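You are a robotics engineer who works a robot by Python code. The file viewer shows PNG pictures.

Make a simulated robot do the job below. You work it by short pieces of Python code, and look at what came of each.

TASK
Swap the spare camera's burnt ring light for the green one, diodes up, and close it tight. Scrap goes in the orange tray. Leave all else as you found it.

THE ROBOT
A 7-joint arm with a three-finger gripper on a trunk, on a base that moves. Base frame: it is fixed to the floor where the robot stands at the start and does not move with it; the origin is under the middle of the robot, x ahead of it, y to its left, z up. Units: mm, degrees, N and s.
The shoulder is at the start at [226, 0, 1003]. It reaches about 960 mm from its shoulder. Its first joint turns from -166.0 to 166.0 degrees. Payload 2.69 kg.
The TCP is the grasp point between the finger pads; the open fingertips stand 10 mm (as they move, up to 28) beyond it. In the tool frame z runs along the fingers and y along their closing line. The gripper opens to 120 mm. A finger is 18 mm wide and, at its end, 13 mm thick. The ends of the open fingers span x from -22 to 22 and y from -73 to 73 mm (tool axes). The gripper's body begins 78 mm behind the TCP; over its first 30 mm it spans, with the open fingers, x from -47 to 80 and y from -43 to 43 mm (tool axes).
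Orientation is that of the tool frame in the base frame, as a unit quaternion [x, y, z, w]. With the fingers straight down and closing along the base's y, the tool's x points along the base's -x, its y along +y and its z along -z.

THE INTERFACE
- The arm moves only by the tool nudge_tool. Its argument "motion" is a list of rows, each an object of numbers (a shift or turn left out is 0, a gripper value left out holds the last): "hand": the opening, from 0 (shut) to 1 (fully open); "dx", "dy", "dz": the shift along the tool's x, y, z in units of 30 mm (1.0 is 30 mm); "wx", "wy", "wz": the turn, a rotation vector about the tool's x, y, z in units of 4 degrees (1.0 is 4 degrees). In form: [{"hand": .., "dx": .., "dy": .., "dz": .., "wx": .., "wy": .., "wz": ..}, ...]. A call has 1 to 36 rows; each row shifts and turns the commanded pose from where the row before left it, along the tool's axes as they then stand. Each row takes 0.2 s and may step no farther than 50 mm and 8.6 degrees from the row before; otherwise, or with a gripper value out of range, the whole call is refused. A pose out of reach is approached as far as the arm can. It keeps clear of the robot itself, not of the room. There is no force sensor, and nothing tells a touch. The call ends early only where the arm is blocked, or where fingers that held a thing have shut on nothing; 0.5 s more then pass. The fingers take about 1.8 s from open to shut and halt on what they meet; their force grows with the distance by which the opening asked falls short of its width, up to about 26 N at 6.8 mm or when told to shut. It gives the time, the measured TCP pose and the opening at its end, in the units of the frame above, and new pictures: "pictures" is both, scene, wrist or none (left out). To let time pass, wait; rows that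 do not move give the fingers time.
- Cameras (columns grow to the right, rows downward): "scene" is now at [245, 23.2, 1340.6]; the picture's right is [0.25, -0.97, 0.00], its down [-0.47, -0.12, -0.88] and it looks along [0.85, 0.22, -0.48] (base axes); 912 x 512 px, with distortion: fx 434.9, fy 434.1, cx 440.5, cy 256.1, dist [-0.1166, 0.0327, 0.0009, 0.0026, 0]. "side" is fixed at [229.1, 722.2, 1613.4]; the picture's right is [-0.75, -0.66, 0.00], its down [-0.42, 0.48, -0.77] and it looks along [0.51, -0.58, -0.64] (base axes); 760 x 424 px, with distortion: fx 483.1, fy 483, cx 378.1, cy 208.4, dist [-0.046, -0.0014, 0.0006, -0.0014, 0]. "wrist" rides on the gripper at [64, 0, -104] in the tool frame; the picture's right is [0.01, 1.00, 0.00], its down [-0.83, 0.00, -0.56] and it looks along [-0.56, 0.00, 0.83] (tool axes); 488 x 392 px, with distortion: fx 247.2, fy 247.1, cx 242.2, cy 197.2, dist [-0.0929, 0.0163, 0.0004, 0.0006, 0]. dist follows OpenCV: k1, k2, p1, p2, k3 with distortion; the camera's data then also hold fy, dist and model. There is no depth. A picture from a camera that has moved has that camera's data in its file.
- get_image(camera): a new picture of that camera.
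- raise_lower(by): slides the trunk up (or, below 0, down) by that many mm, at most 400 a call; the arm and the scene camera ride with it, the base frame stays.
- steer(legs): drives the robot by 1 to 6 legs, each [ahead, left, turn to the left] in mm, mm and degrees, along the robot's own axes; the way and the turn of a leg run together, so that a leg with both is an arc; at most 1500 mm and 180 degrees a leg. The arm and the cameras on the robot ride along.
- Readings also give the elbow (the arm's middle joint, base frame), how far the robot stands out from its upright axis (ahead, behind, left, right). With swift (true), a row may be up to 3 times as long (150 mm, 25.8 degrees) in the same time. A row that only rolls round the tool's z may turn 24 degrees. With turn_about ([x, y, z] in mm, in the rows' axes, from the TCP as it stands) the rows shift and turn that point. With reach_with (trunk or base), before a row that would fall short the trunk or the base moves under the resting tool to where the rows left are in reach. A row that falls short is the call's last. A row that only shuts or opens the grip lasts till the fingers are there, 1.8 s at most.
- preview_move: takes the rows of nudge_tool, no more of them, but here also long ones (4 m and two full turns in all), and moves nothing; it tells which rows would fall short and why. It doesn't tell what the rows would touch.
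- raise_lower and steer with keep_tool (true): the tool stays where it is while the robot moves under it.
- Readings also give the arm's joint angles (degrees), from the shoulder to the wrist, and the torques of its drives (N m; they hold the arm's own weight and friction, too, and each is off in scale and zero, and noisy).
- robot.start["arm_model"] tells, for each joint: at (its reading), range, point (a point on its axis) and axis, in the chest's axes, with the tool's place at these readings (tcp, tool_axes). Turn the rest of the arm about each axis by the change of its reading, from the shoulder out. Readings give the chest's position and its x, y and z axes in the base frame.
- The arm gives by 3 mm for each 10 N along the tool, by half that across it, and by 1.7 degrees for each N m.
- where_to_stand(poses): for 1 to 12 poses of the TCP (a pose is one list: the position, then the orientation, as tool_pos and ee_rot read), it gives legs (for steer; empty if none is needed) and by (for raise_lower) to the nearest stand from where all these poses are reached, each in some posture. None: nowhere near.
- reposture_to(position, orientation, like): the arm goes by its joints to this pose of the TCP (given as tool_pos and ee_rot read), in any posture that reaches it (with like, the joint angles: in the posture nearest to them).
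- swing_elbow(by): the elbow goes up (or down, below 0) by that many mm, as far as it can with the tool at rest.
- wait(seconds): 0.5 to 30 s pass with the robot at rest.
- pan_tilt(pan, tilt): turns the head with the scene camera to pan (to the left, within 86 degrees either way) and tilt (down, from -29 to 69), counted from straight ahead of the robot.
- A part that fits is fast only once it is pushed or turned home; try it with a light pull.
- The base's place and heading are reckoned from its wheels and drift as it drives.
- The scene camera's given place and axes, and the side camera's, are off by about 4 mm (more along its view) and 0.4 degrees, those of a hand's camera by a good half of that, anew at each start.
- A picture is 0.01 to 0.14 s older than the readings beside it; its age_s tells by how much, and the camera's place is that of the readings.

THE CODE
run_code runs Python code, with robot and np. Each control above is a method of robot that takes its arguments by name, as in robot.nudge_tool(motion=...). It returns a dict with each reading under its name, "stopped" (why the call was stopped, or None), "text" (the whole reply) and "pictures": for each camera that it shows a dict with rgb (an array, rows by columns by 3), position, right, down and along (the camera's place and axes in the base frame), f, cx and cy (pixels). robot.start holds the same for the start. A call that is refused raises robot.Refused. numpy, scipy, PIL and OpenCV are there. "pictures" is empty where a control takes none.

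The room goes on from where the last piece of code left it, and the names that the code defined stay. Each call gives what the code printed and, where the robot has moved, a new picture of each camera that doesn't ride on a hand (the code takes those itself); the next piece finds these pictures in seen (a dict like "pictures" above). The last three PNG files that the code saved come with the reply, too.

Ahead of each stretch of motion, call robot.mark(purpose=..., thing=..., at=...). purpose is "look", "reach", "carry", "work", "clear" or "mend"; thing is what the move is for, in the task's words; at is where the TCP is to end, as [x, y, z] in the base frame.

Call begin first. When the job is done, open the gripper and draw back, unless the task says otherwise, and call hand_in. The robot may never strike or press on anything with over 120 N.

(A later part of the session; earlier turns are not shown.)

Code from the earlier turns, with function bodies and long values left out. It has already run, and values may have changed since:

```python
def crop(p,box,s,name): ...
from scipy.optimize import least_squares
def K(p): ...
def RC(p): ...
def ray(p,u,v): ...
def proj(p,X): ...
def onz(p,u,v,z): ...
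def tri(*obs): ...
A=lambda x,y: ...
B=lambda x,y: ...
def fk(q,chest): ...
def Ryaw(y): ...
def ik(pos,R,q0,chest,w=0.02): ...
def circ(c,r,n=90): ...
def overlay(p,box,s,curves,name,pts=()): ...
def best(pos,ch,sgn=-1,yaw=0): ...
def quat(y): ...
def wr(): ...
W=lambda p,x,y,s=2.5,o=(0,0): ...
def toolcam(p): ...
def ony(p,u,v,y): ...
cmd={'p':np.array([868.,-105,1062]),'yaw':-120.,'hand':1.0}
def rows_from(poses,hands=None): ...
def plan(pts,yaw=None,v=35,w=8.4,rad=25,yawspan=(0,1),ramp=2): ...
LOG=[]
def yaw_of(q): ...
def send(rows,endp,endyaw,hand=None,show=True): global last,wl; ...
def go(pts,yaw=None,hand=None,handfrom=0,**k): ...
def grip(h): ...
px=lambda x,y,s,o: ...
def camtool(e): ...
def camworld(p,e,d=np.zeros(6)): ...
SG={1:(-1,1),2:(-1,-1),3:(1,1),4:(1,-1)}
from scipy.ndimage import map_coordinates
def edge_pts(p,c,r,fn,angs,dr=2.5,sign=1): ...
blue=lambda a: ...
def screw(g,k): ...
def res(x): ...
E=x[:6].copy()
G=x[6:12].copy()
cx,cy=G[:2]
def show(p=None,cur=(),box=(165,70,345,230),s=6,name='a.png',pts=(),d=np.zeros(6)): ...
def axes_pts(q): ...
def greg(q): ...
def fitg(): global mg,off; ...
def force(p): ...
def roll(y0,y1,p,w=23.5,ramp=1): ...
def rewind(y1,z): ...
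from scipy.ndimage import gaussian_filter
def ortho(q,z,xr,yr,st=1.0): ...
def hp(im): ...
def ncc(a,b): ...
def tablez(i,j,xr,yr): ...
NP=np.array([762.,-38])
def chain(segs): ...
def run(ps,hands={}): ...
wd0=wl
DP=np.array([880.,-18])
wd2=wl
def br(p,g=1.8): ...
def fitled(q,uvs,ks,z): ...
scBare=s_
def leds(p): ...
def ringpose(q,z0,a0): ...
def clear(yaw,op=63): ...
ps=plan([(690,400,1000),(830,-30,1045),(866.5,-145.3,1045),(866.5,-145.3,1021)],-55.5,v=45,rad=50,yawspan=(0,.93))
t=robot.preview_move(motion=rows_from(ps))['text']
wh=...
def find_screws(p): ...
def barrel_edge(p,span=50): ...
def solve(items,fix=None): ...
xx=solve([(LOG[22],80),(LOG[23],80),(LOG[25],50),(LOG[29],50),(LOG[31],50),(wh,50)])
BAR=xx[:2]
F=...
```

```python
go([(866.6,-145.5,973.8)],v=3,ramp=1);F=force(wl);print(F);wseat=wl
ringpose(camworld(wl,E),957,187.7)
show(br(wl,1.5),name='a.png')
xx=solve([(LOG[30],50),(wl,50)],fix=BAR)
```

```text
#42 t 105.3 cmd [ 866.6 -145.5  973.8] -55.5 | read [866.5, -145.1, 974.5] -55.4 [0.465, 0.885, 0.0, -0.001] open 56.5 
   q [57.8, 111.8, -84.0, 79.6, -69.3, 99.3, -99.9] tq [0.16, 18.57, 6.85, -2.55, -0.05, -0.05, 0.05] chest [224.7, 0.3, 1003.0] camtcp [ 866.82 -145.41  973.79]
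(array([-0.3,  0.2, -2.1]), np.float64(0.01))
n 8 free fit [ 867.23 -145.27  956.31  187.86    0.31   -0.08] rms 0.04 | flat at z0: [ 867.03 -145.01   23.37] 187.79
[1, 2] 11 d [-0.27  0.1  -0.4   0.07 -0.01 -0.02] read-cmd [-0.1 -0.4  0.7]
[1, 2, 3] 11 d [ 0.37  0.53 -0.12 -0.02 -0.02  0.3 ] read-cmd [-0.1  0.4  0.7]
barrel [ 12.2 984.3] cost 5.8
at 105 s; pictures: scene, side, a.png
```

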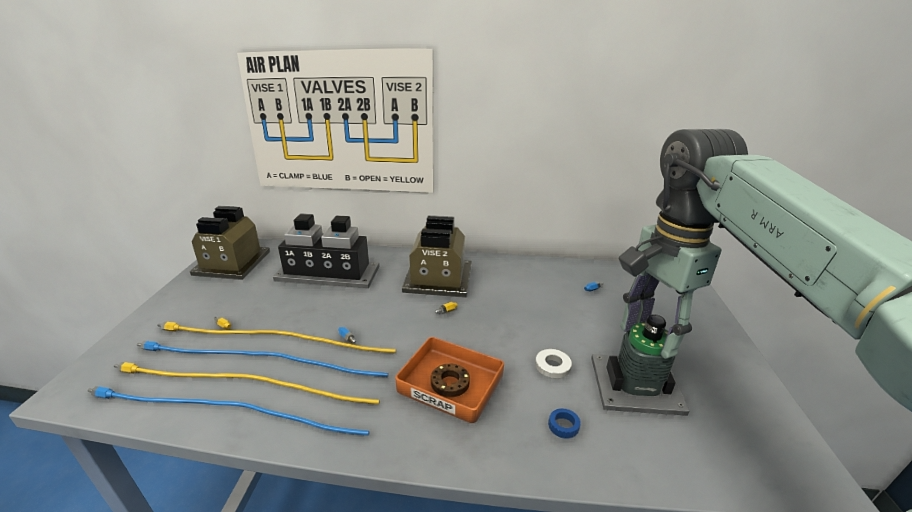

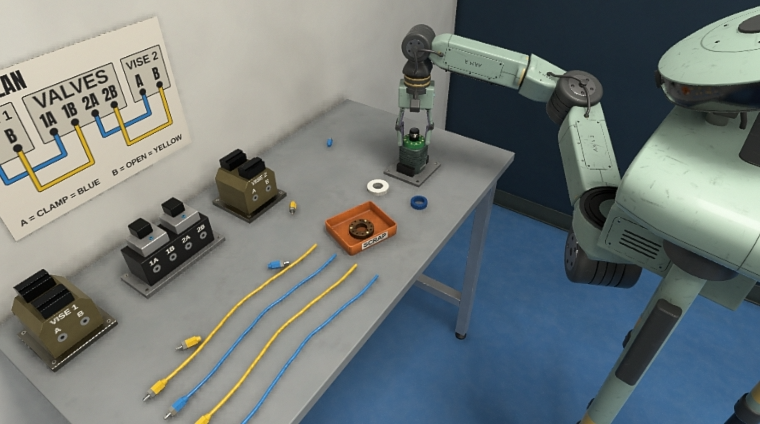

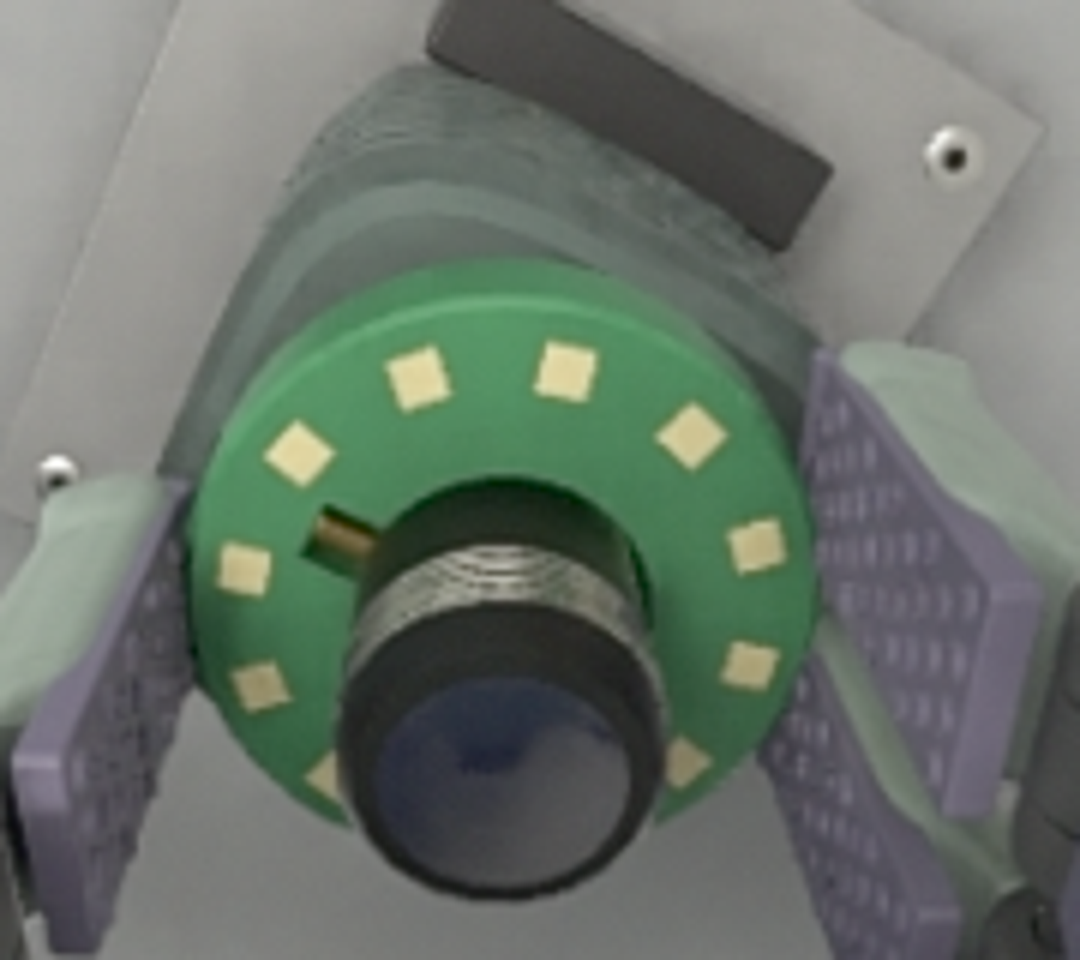

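```python
robot.mark(purpose='clear',thing="the green ring light",at=[866.6,-145.5,1020])
send(rows_from([((866.6,-145.5,974.6),-55.5)],[0.6])+[{'dx':0.0}],(866.6,-145.5,974.6),-55.5,0.6);ringpose(camworld(wl,E),957,187.7)
robot.mark(purpose='reach',thing="the white diffuser ring",at=[*DP,889])
go([(866.6,-145.5,1040),(*DP,1035),(*DP,915)],v=35,rad=42)
show(cur=[circ((*DP,871.3),28),circ((*DP,871.3),13.4)])
```

```text
#43 t 106.3 cmd [ 866.6 -145.5  974.6] -55.5 | read [866.4, -145.2, 974.2] -55.4 [0.465, 0.885, 0.0, -0.002] open 72.7 
   q [57.8, 111.8, -84.0, 79.6, -69.3, 99.4, -99.9] tq [-0.35, 19.9, 7.29, -3.3, -0.02, -0.09, 0.03] chest [224.8, 0.3, 1002.9] camtcp [ 866.54 -145.31  973.47]
n 8 free fit [ 867.25 -145.21  957.62  187.86    0.08   -0.14] rms 0.03 | flat at z0: [ 867.48 -145.47   23.63] 187.81
#44 t 109.0 cmd [880. -18. 915.] -55.5 | read [880.4, -17.9, 915.0] -55.4 [0.465, 0.885, 0.0, -0.002] open 72.7 
   q [46.7, 109.5, -88.9, 85.9, -70.6, 92.5, -84.8] tq [0.16, 19.19, 7.77, -3.15, -0.12, -0.21, 0.07] chest [225.1, 0.5, 1002.5] camtcp [880.14 -18.41 913.67]
at 109 s; pictures: scene, side, a.png
```

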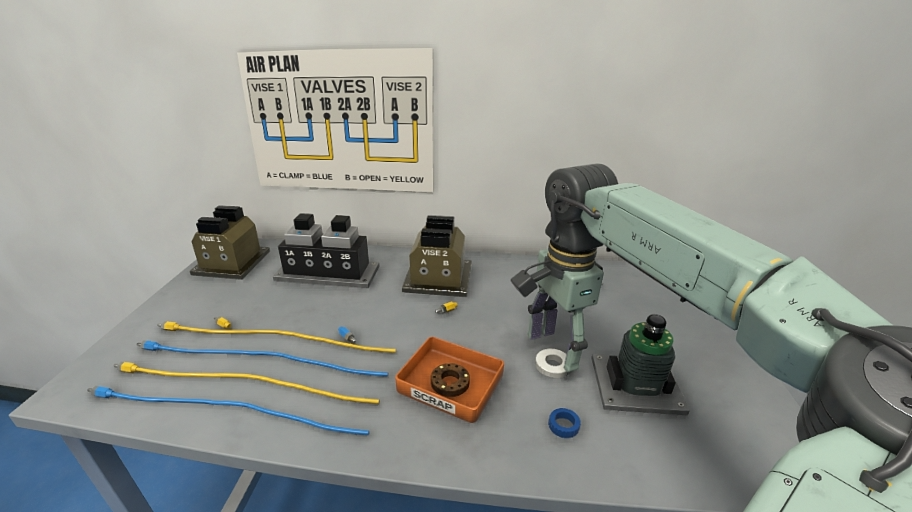

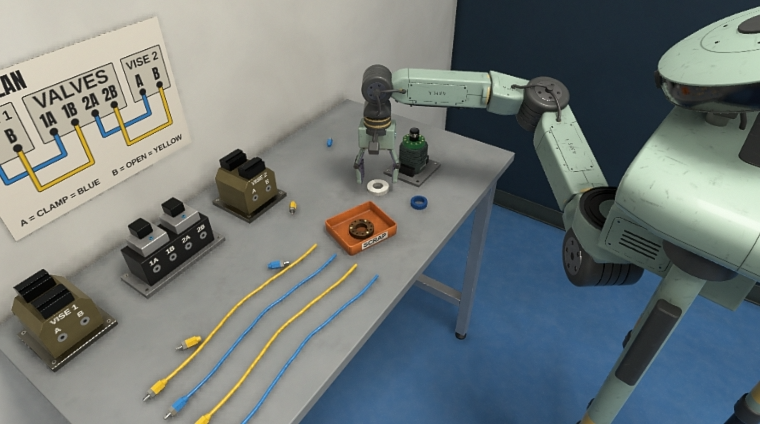

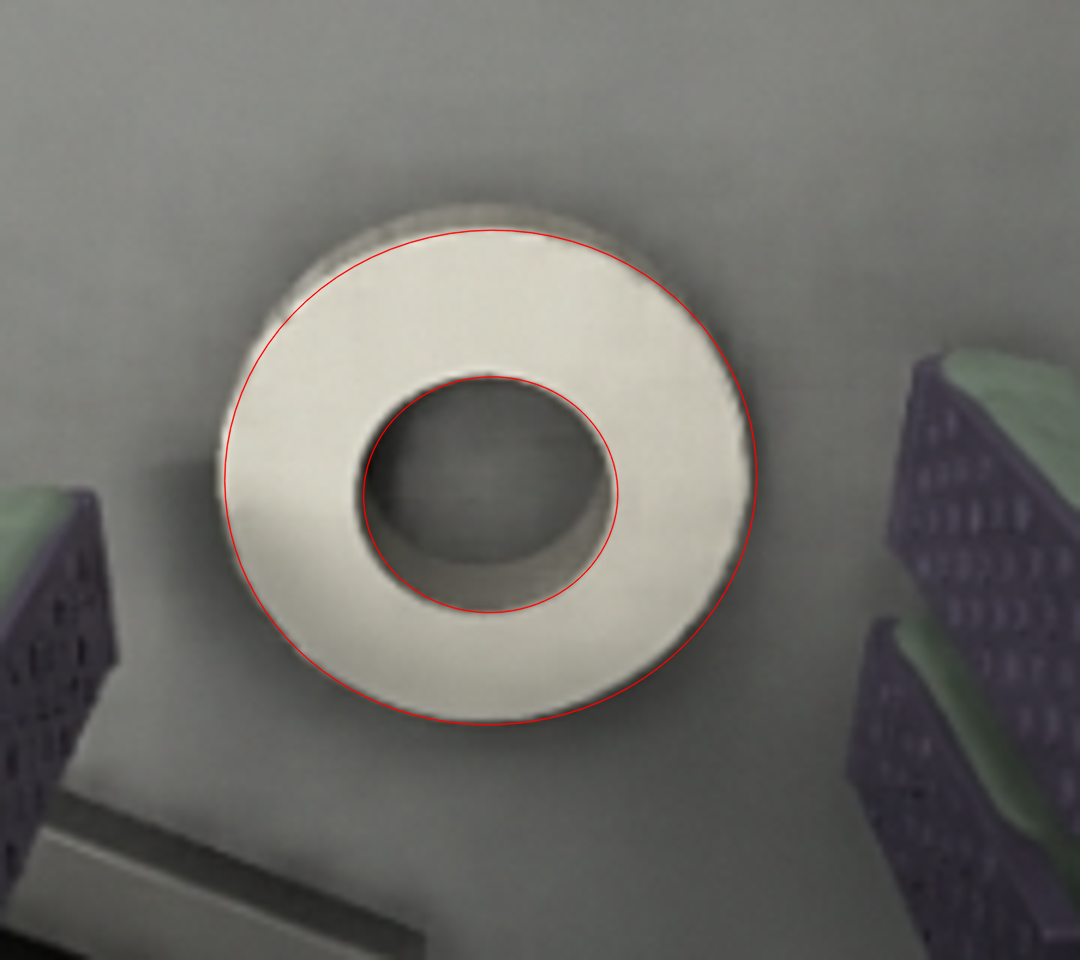

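```python
def bore_tool(p,fn=lambda a:a.mean(2),z=18.0,r=13.4,angs=np.r_[-70:71:10]):
    q=camtool(E);q['rgb']=p['rgb'];uv=edge_pts(q,(0,0.3,z),r,fn,angs,dr=2.5)
    X=np.array([onz(q,*u,z)[:2] for u in uv])
    s=least_squares(lambda c:np.linalg.norm(X-c,axis=1)-r,[0,0],loss='soft_l1',f_scale=.15);return s.x,s.fun.std().round(2)
go([(879.5,-18.4,905),(879.5,-18.4,889.6)],v=10,rad=4,ramp=1)
b=bore_tool(wl);print(b)
if np.linalg.norm(b[0])<1.8 and b[1]<.4:
    grip(0.40);print(force(wl),bore_tool(wl),bore_tool(wd2))
    robot.mark(purpose='carry',thing="the white diffuser ring, back onto the barrel",at=[867,-145,988])
    go([(879.5,-18.4,1038),(866.9,-145.4,1042),(866.9,-145.4,1020)],v=35,rad=50);print(force(wl),bore_tool(wl))
    xx=solve([(wl,50)],fix=BAR)
show(cur=[circ((cx,cy,BAR[1]),BAR[0])])
```

```text
#45 t 110.1 cmd [879.5 -18.4 889.6] -55.5 | read [880.0, -18.6, 889.5] -55.4 [0.465, 0.885, 0.0, -0.002] open 72.7 
   q [47.0, 107.7, -90.3, 87.4, -72.2, 90.5, -84.1] tq [0.23, 19.12, 7.99, -3.06, -0.08, -0.2, 0.07] chest [225.1, 0.5, 1002.5] camtcp [880.24 -19.01 889.77]
(array([ 0.69, -0.27]), np.float64(0.04))
#46 t 111.3 cmd [879.5 -18.4 889.6] -55.5 | read [880.0, -18.6, 889.5] -55.4 [0.465, 0.885, 0.0, -0.002] open 53.3 
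   q [47.0, 107.8, -90.4, 87.4, -72.2, 90.5, -84.1] tq [0.1, 19.66, 8.2, -3.08, -0.04, -0.12, 0.02] chest [225.1, 0.5, 1002.5] camtcp [880.24 -19.01 889.77]
(array([0. , 0.1, 0.8]), np.float64(-0.02)) (array([ 0.64, -0.  ]), np.float64(0.05)) (array([0.11, 0.01]), np.float64(0.2))
#47 t 113.7 cmd [ 866.9 -145.4 1020. ] -55.5 | read [867.7, -145.3, 1020.6] -55.4 [0.465, 0.885, 0.0, -0.002] open 53.3 
   q [56.0, 114.9, -82.2, 74.2, -67.6, 103.6, -101.9] tq [-0.36, 19.85, 7.01, -3.55, -0.07, -0.13, 0.07] chest [224.6, -0.7, 1002.7] camtcp [ 868.84 -146.71 1019.37]
(array([0.2, 0.1, 0.5]), np.float64(0.03)) (array([ 0.56, -0.03]), np.float64(0.07))
[1, 2, 3] 11 d [ 0.86 -0.3  -0.61 -0.07 -0.02  0.1 ] read-cmd [0.8 0.1 0.6]
barrel [ 12.2 984.3] cost 17.3
at 114 s; pictures: scene, side, a.png
```

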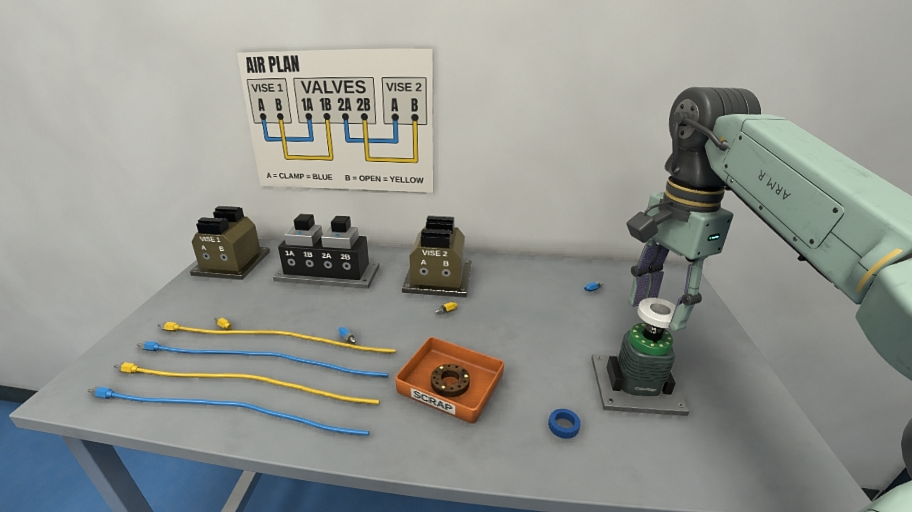

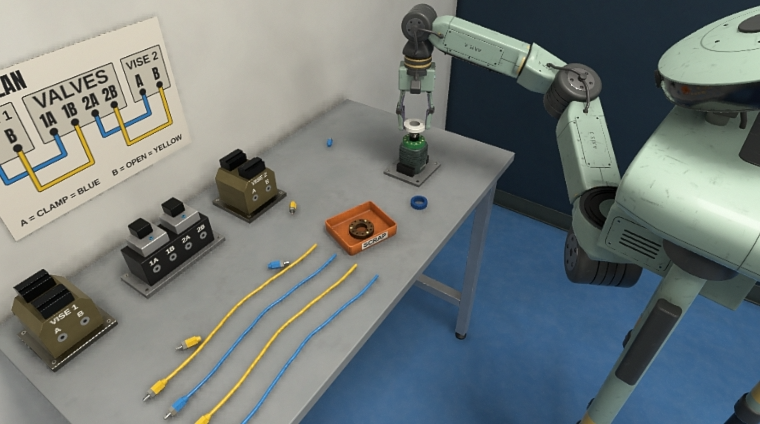

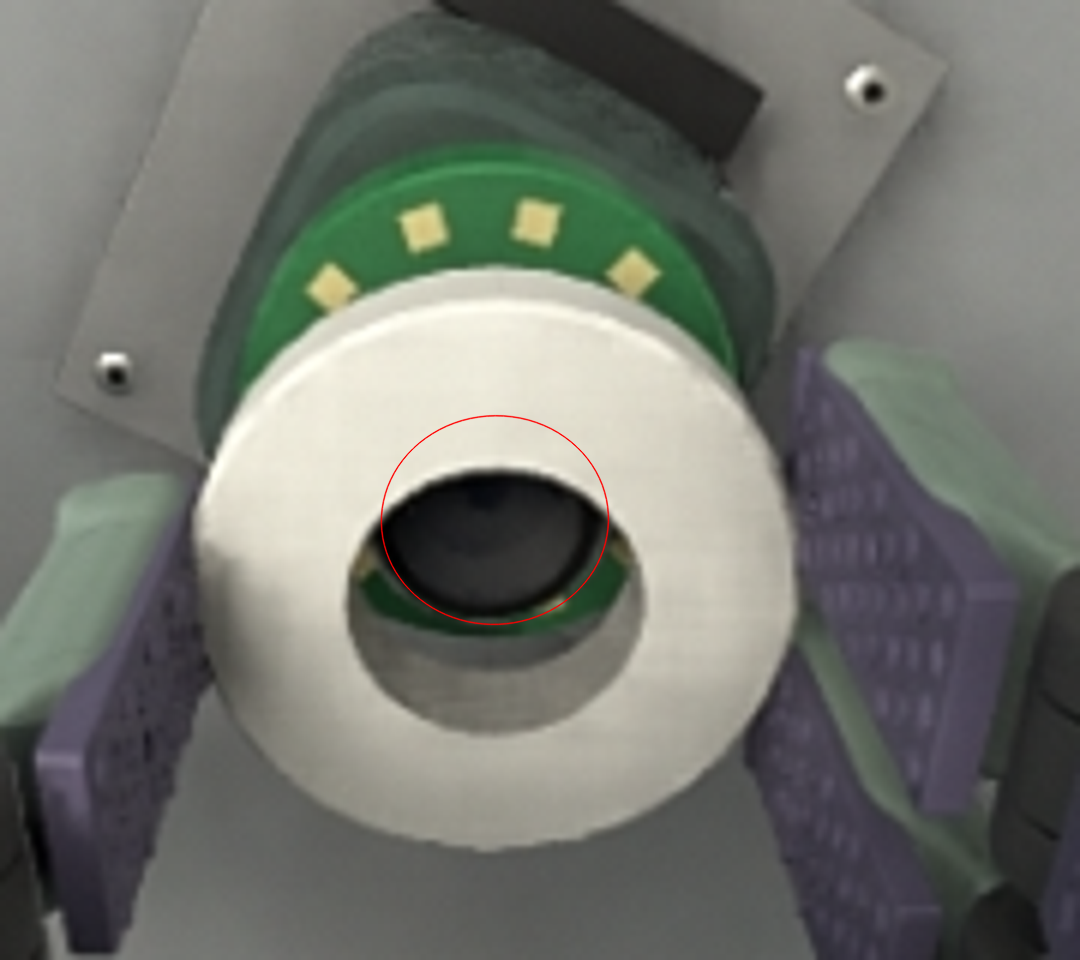

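```python
go([(866.6,-145.2,1015),(866.6,-145.2,998)],v=5,rad=2,ramp=1);F=force(wl);print(F)
if F[0][2]>-3:
    go([(866.6,-145.2,987.2)],v=4,ramp=1);F=force(wl);print(F)
show(name='a.png');show(wd0,name='b.png')
```

```text
#48 t 115.1 cmd [ 866.6 -145.2  998. ] -55.5 | read [867.6, -145.1, 998.7] -55.4 [0.465, 0.885, 0.0, -0.002] open 53.3 
   q [56.9, 113.2, -82.9, 77.1, -68.5, 101.6, -100.7] tq [0.11, 19.7, 7.25, -3.38, -0.02, -0.16, 0.01] chest [224.5, -0.8, 1002.7] camtcp [ 866.44 -145.71  999.07]
(array([0.2, 0.1, 0.3]), np.float64(-0.03))
#49 t 116.3 cmd [ 866.6 -145.2  987.2] -55.5 | read [865.8, -143.3, 989.3] -55.4 [0.465, 0.885, 0.0, -0.001] open 52.8 
   q [57.5, 112.5, -83.2, 78.5, -69.0, 100.6, -100.2] tq [0.02, 18.64, 6.73, -3.49, 0.03, 0.13, -0.02] chest [224.3, -0.7, 1002.8] camtcp [ 866.72 -145.51  987.19]
(array([-0.7, -0.2, -1.1]), np.float64(-0.06))
at 116 s; pictures: scene, side, a.png, b.png
```

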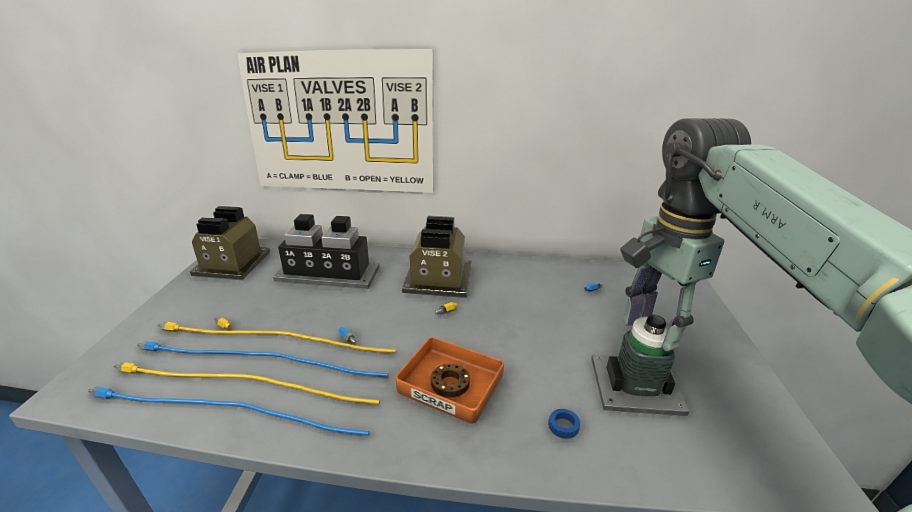

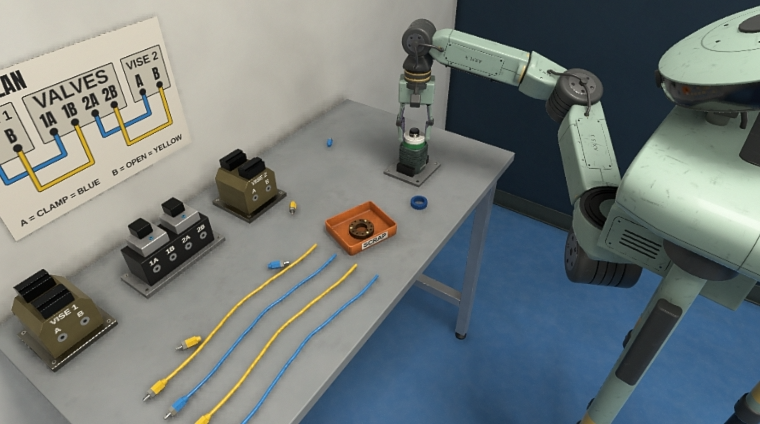

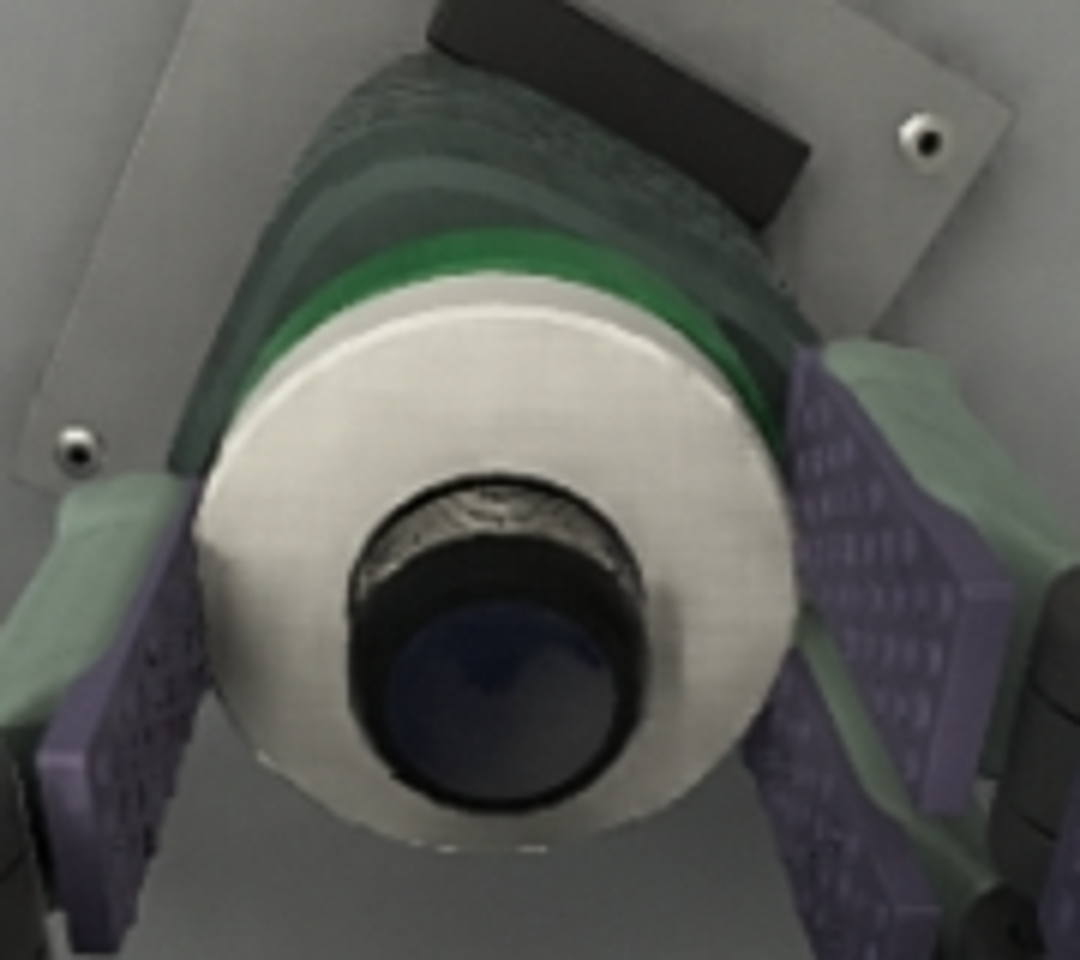

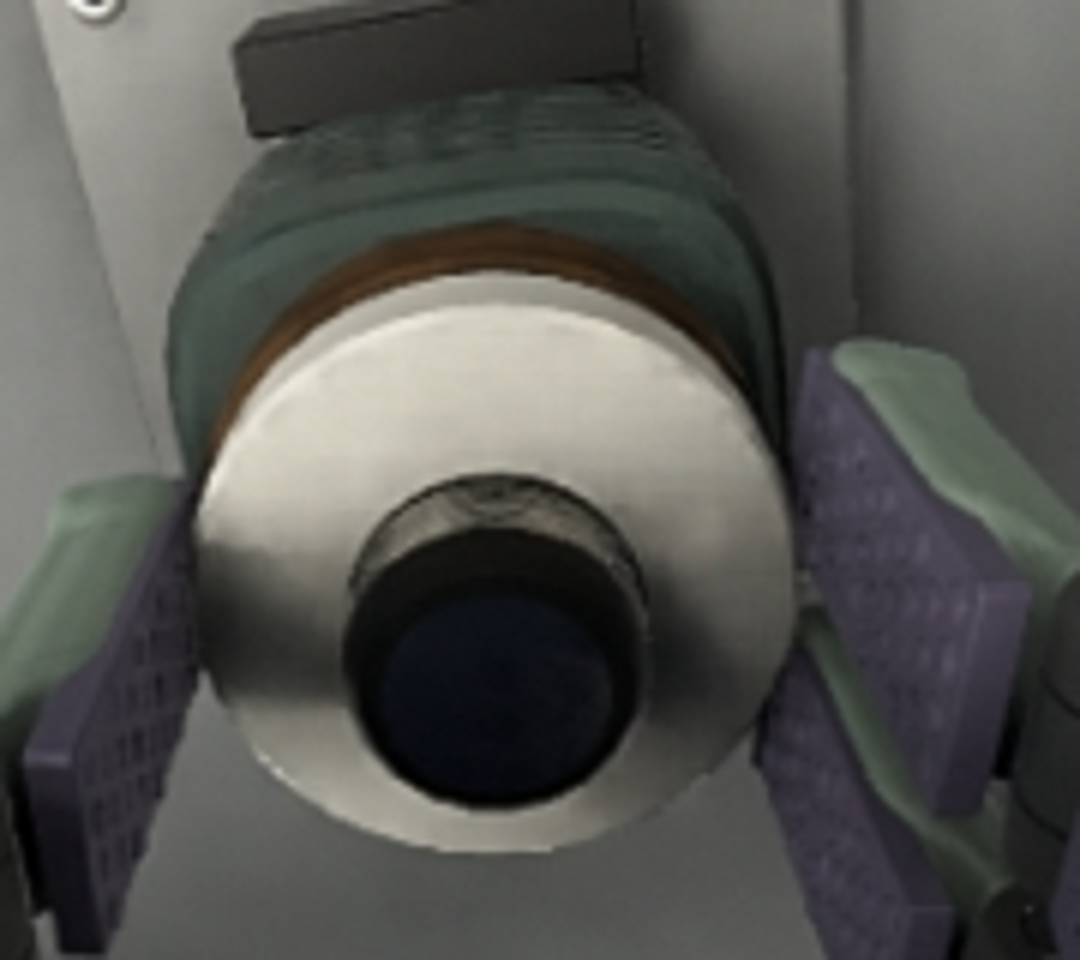

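```python
print(onz(seen['scene'],564,419.5,871.3),onz(scBare,564,419.5,871.3))
robot.mark(purpose='clear',thing="the white diffuser ring",at=[866.6,-145.2,1020])
grip(0.56)
robot.mark(purpose='reach',thing="the blue lock ring",at=[*NP,890])
go([(866.6,-145.2,1048),(762.4,-38.4,1025),(762.4,-38.4,912)],11,v=35,rad=42,yawspan=(.15,.95),hand=0.46,handfrom=6)
show(cur=[circ((762.4,-38.4,871.3),20.3),circ((762.4,-38.4,871.3),13.4)])
b=bore_tool(wl,lambda a:a[...,2]-a[...,0],z=912-871.3);print(b)
```

```text
[769.44 -37.17 871.3 ] [769.61 -37.29 871.3 ]
#50 t 117.0 cmd [ 866.6 -145.2  987.2] -55.5 | read [866.2, -144.6, 986.8] -55.4 [0.465, 0.885, 0.0, -0.001] open 67.2 
   q [57.5, 112.4, -83.2, 78.7, -69.0, 100.5, -100.2] tq [-0.38, 20.12, 7.26, -3.36, -0.02, -0.07, 0.02] chest [224.5, -0.7, 1002.7] camtcp [ 866.32 -146.11  986.39]
#51 t 119.8 cmd [762.4 -38.4 912. ] 11.0 | read [762.6, -38.9, 912.9] 11.1 [-0.097, 0.995, -0.002, -0.001] open 55.1 
   q [62.8, 102.8, -76.5, 111.6, -73.1, 97.5, -139.7] tq [-0.33, 15.6, 7.86, -2.66, -0.03, -0.13, 0.09] chest [225.4, -0.1, 1002.6] camtcp [763.83 -38.47 909.65]
(array([ 0.59, -0.8 ]), np.float64(0.08))
at 120 s; pictures: scene, side, a.png
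```

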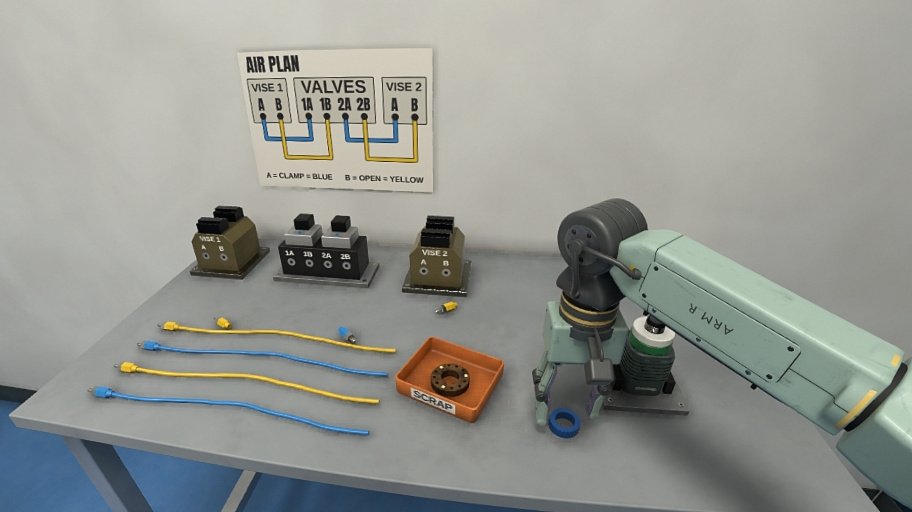

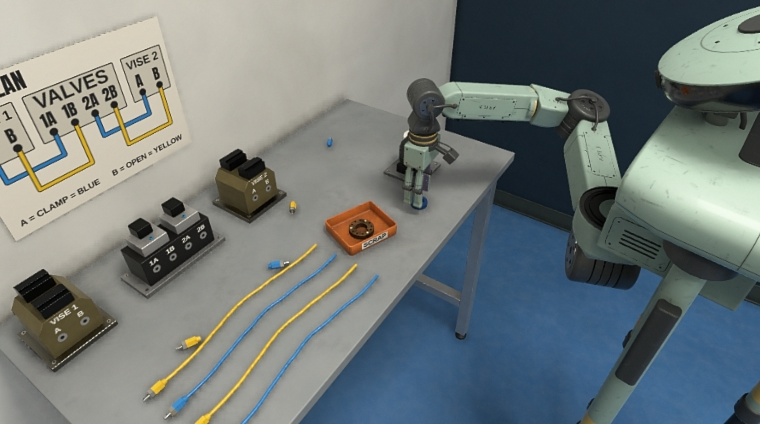

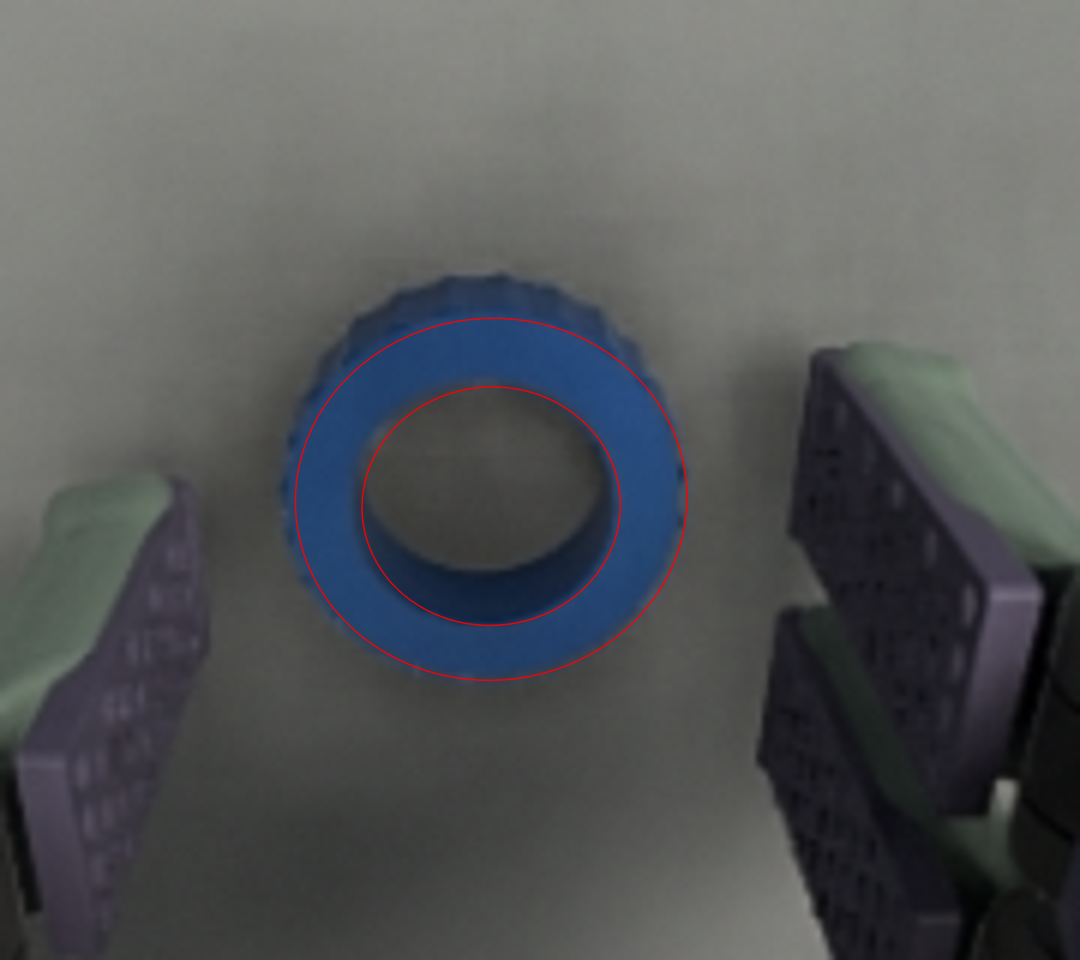

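```python
bl=lambda a:a[...,2]-a[...,0]
go([(762.2,-39.4,903),(762.2,-39.4,889.5)],v=10,rad=4,ramp=1)
b=bore_tool(wl,bl);print(b)
if np.linalg.norm(b[0])<1.8 and b[1]<.4:
    grip(0.25);print(force(wl),bore_tool(wl,bl));wn0=wl
    show(cur=[circ(cmd['p']-[0,0,18],13.4),circ(cmd['p']-[0,0,18],20)],name='b.png')
    robot.mark(purpose='carry',thing="the blue lock ring, back onto the barrel",at=[867,-145,1004])
    ps=plan([(762.2,-39.4,1038),(866.6,-145.4,1042),(866.6,-145.4,1019)],v=35,rad=50)
    t=robot.preview_move(motion=rows_from(ps))['text'];print(t)
    if 'every row' in t:
        run(ps);print(force(wl),bore_tool(wl,blue))
        xx=solve([(wl,50)],fix=BAR)
show(cur=[circ((cx,cy,BAR[1]),BAR[0]),circ(cmd['p']-[0,0,18],13.4)])
```

```text
#52 t 120.9 cmd [762.2 -39.4 889.5] 11.0 | read [763.4, -39.8, 890.0] 11.1 [-0.097, 0.995, -0.002, -0.001] open 55.1 
   q [63.2, 101.2, -78.6, 113.1, -75.2, 96.0, -139.4] tq [0.36, 15.69, 7.93, -2.41, -0.1, -0.17, 0.06] chest [225.4, -0.1, 1002.6] camtcp [763.33 -39.37 888.05]
(array([-0.47,  0.37]), np.float64(0.05))
#53 t 121.9 cmd [762.2 -39.4 889.5] 11.0 | read [763.3, -39.9, 890.1] 11.1 [-0.097, 0.995, -0.002, -0.001] open 40.6 
   q [63.2, 101.2, -78.6, 113.1, -75.2, 96.0, -139.4] tq [-0.04, 15.79, 7.76, -2.46, -0.04, -0.1, 0.04] chest [225.4, -0.1, 1002.6] camtcp [763.33 -39.37 888.15]
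(array([-0.1,  0.2, -0.2]), np.float64(-0.0)) (array([-0.51,  0.81]), np.float64(0.04))
every row is in reach
#54 t 124.5 cmd [ 866.6 -145.4 1019. ] 11.0 | read [867.5, -144.3, 1019.2] 11.1 [-0.097, 0.995, -0.002, -0.001] open 40.6 
   q [54.8, 108.8, -74.7, 74.8, -75.0, 109.1, -166.2] tq [-0.17, 20.4, 7.33, -2.57, 0.03, -0.05, 0.06] chest [225.4, -0.2, 1002.6] camtcp [ 868.13 -144.77 1017.45]
(array([-0.2,  0.2,  0.7]), np.float64(0.02)) (array([-0.64,  0.84]), np.float64(0.49))
[1, 2] 11 d [ 0.66  0.7  -1.13 -0.07 -0.08  0.12] read-cmd [0.9 1.1 0.2]
barrel [ 12.2 984.3] cost 5.3
at 125 s; pictures: scene, side, b.png, a.png
```

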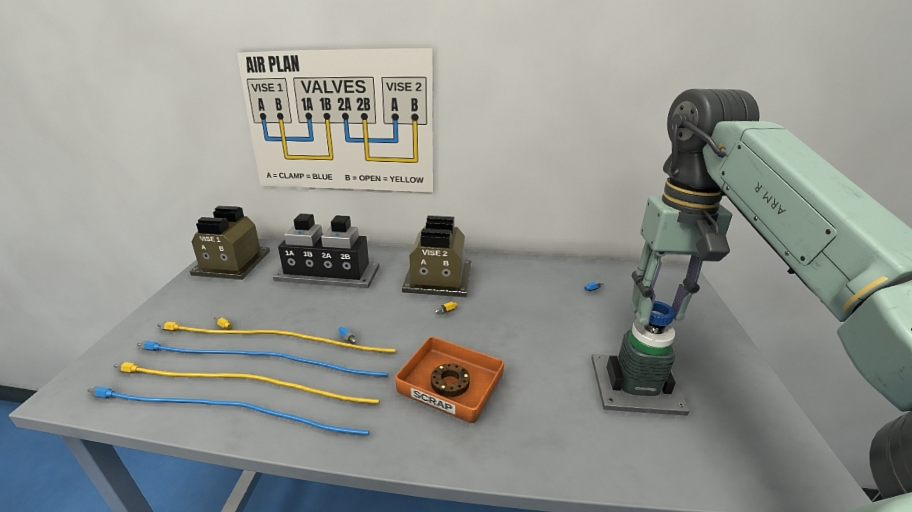

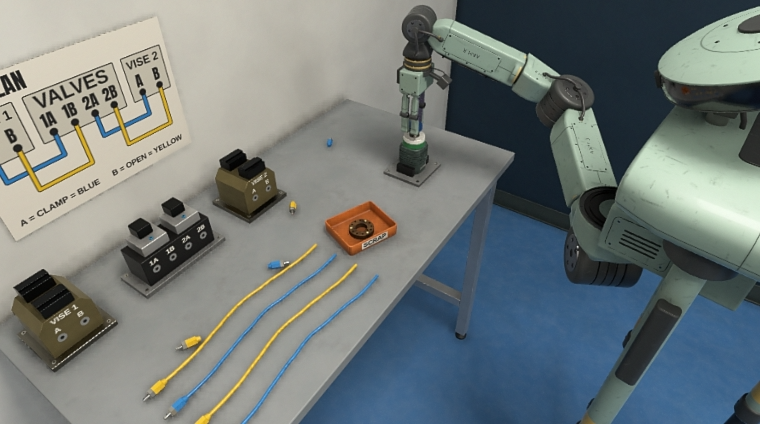

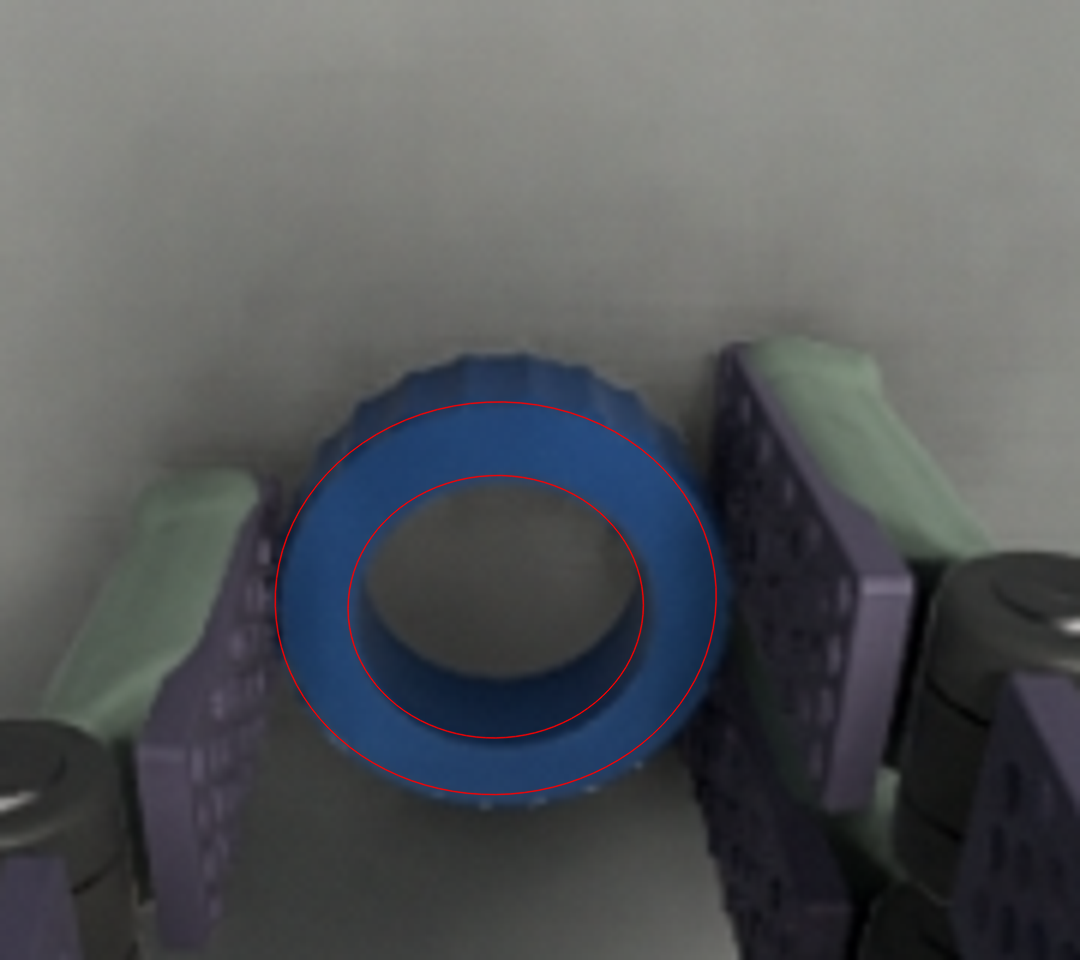

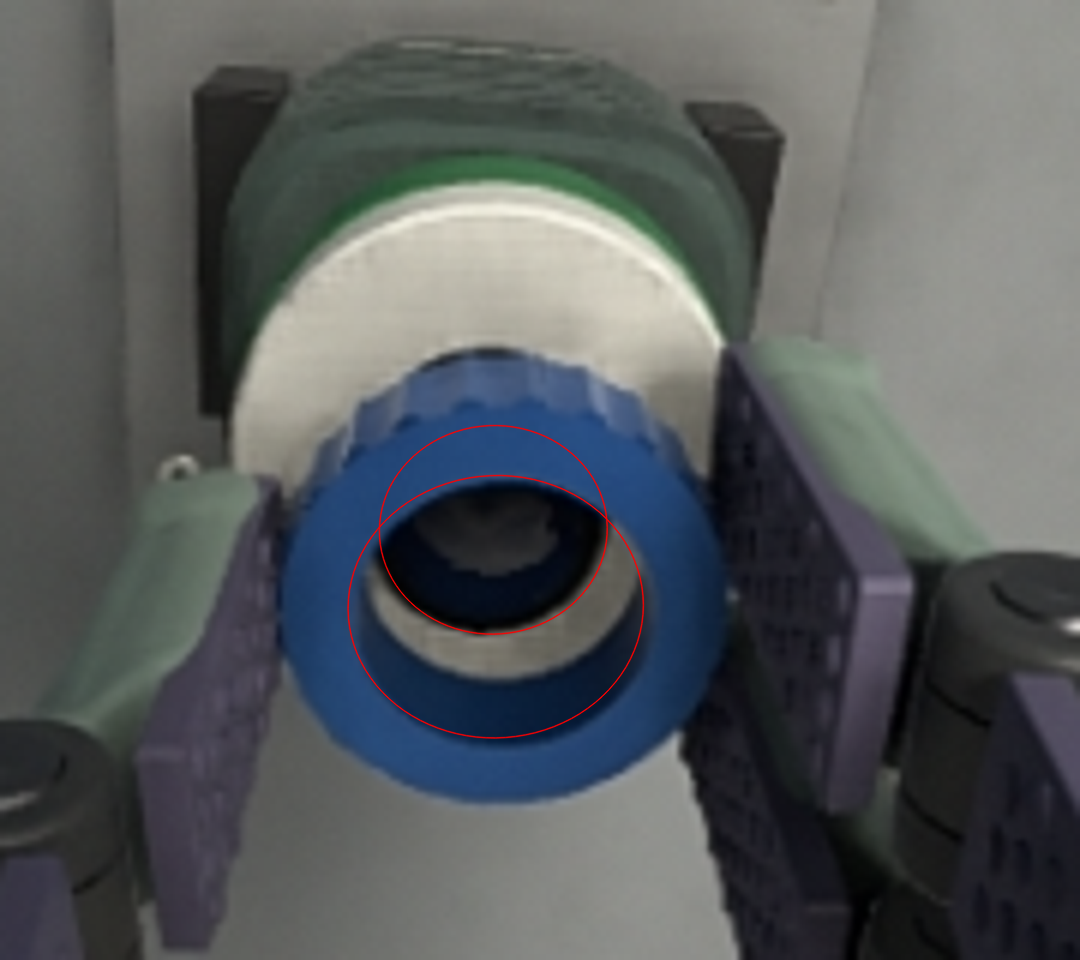

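```python
AX=np.array([866.7,-145.7]);OFF=np.array([-.3,.8])
def tcp_at(yaw,z): return np.r_[AX-Ryaw(yaw)[:2,:2]@OFF,z]
go([tcp_at(11,1015.5),tcp_at(11,1003.4)],v=3.5,rad=1.5,ramp=1);print(force(wl))
show(name='a.png');xx=solve([(wl,50)],fix=BAR)
```

```text
#55 t 126.0 cmd [ 866.56 -146.54 1003.4 ] 11.0 | read [867.3, -146.3, 1004.5] 11.1 [-0.097, 0.995, -0.002, -0.001] open 40.6 
   q [55.5, 107.6, -75.3, 76.4, -75.6, 108.0, -165.7] tq [-0.81, 19.76, 6.46, -2.38, -0.19, -0.7, 0.0] chest [225.1, -0.1, 1002.8] camtcp [ 866.73 -145.97 1003.25]
(array([ 2.4,  0.5, -2.2]), np.float64(-0.04))
[1, 2] 11 d [ 0.19  0.44 -6.16  0.02 -0.2   0.03] read-cmd [0.74 0.24 1.1 ]
barrel [ 12.2 984.3] cost 24.9
at 126 s; pictures: scene, side, a.png
```

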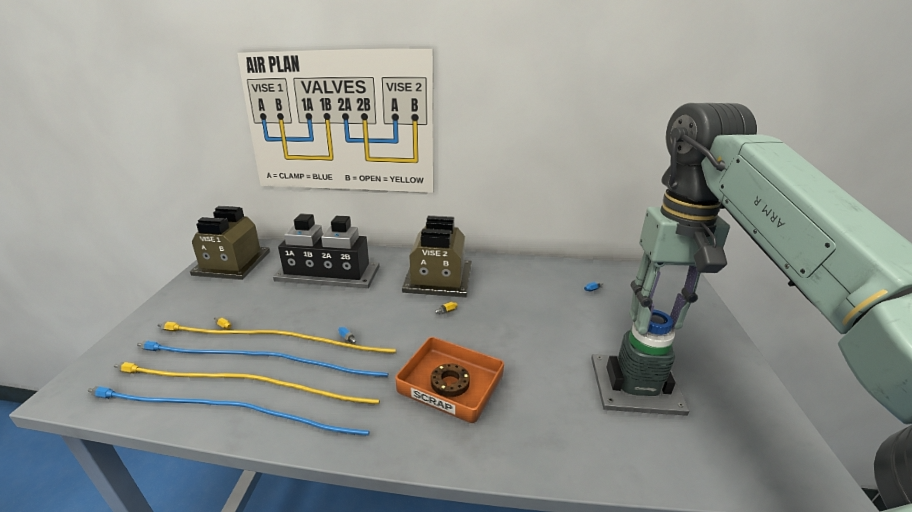

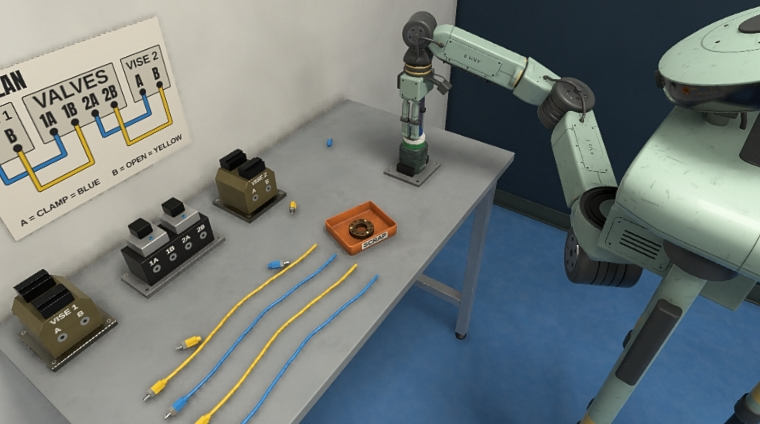

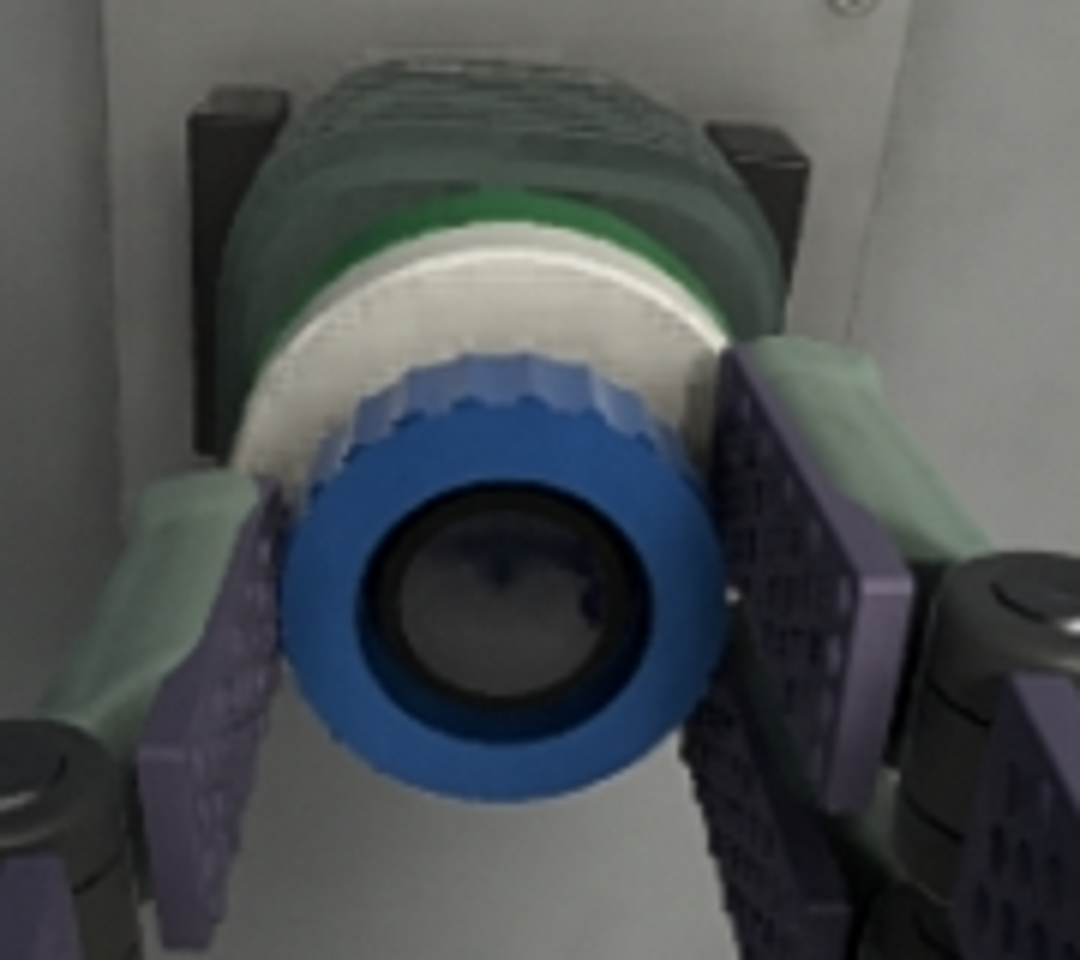

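```python
def screwto(yaw,z,w=8.4,ramp=2):
    y0=cmd['yaw'];z0=cmd['p'][2];e0=cmd['p']-tcp_at(y0,z0)
    ps=[]
    for _,y in roll(y0,yaw,cmd['p'],w=w,ramp=ramp):
        f=(y-y0)/(yaw-y0);ps.append((tcp_at(y,z0+(z-z0)*f)+e0*max(0,1-abs(y-y0)/40),y))
    return run(ps)
robot.mark(purpose='work',thing="screw the blue lock ring tight",at=[867,-145,1000.5])
screwto(-319,1002.0);print(force(wl))
show(name='a.png')
```

```text
#56 t 135.1 cmd [ 867.  -146.5 1002. ] -319.0 | read [867.0, -146.2, 1003.2] 41.3 [-0.353, 0.936, 0.0, 0.0] open 40.6 
   q [57.3, 117.5, -87.5, 76.5, -63.6, 98.4, 160.6] tq [-0.2, 19.68, 6.73, -3.99, 0.07, -0.17, 0.05] chest [226.4, 0.6, 1002.3] camtcp [ 868.26 -147.44 1002.5 ]
(array([0.1, 0.4, 0.1]), np.float64(0.01))
at 135 s; pictures: scene, side, a.png
```

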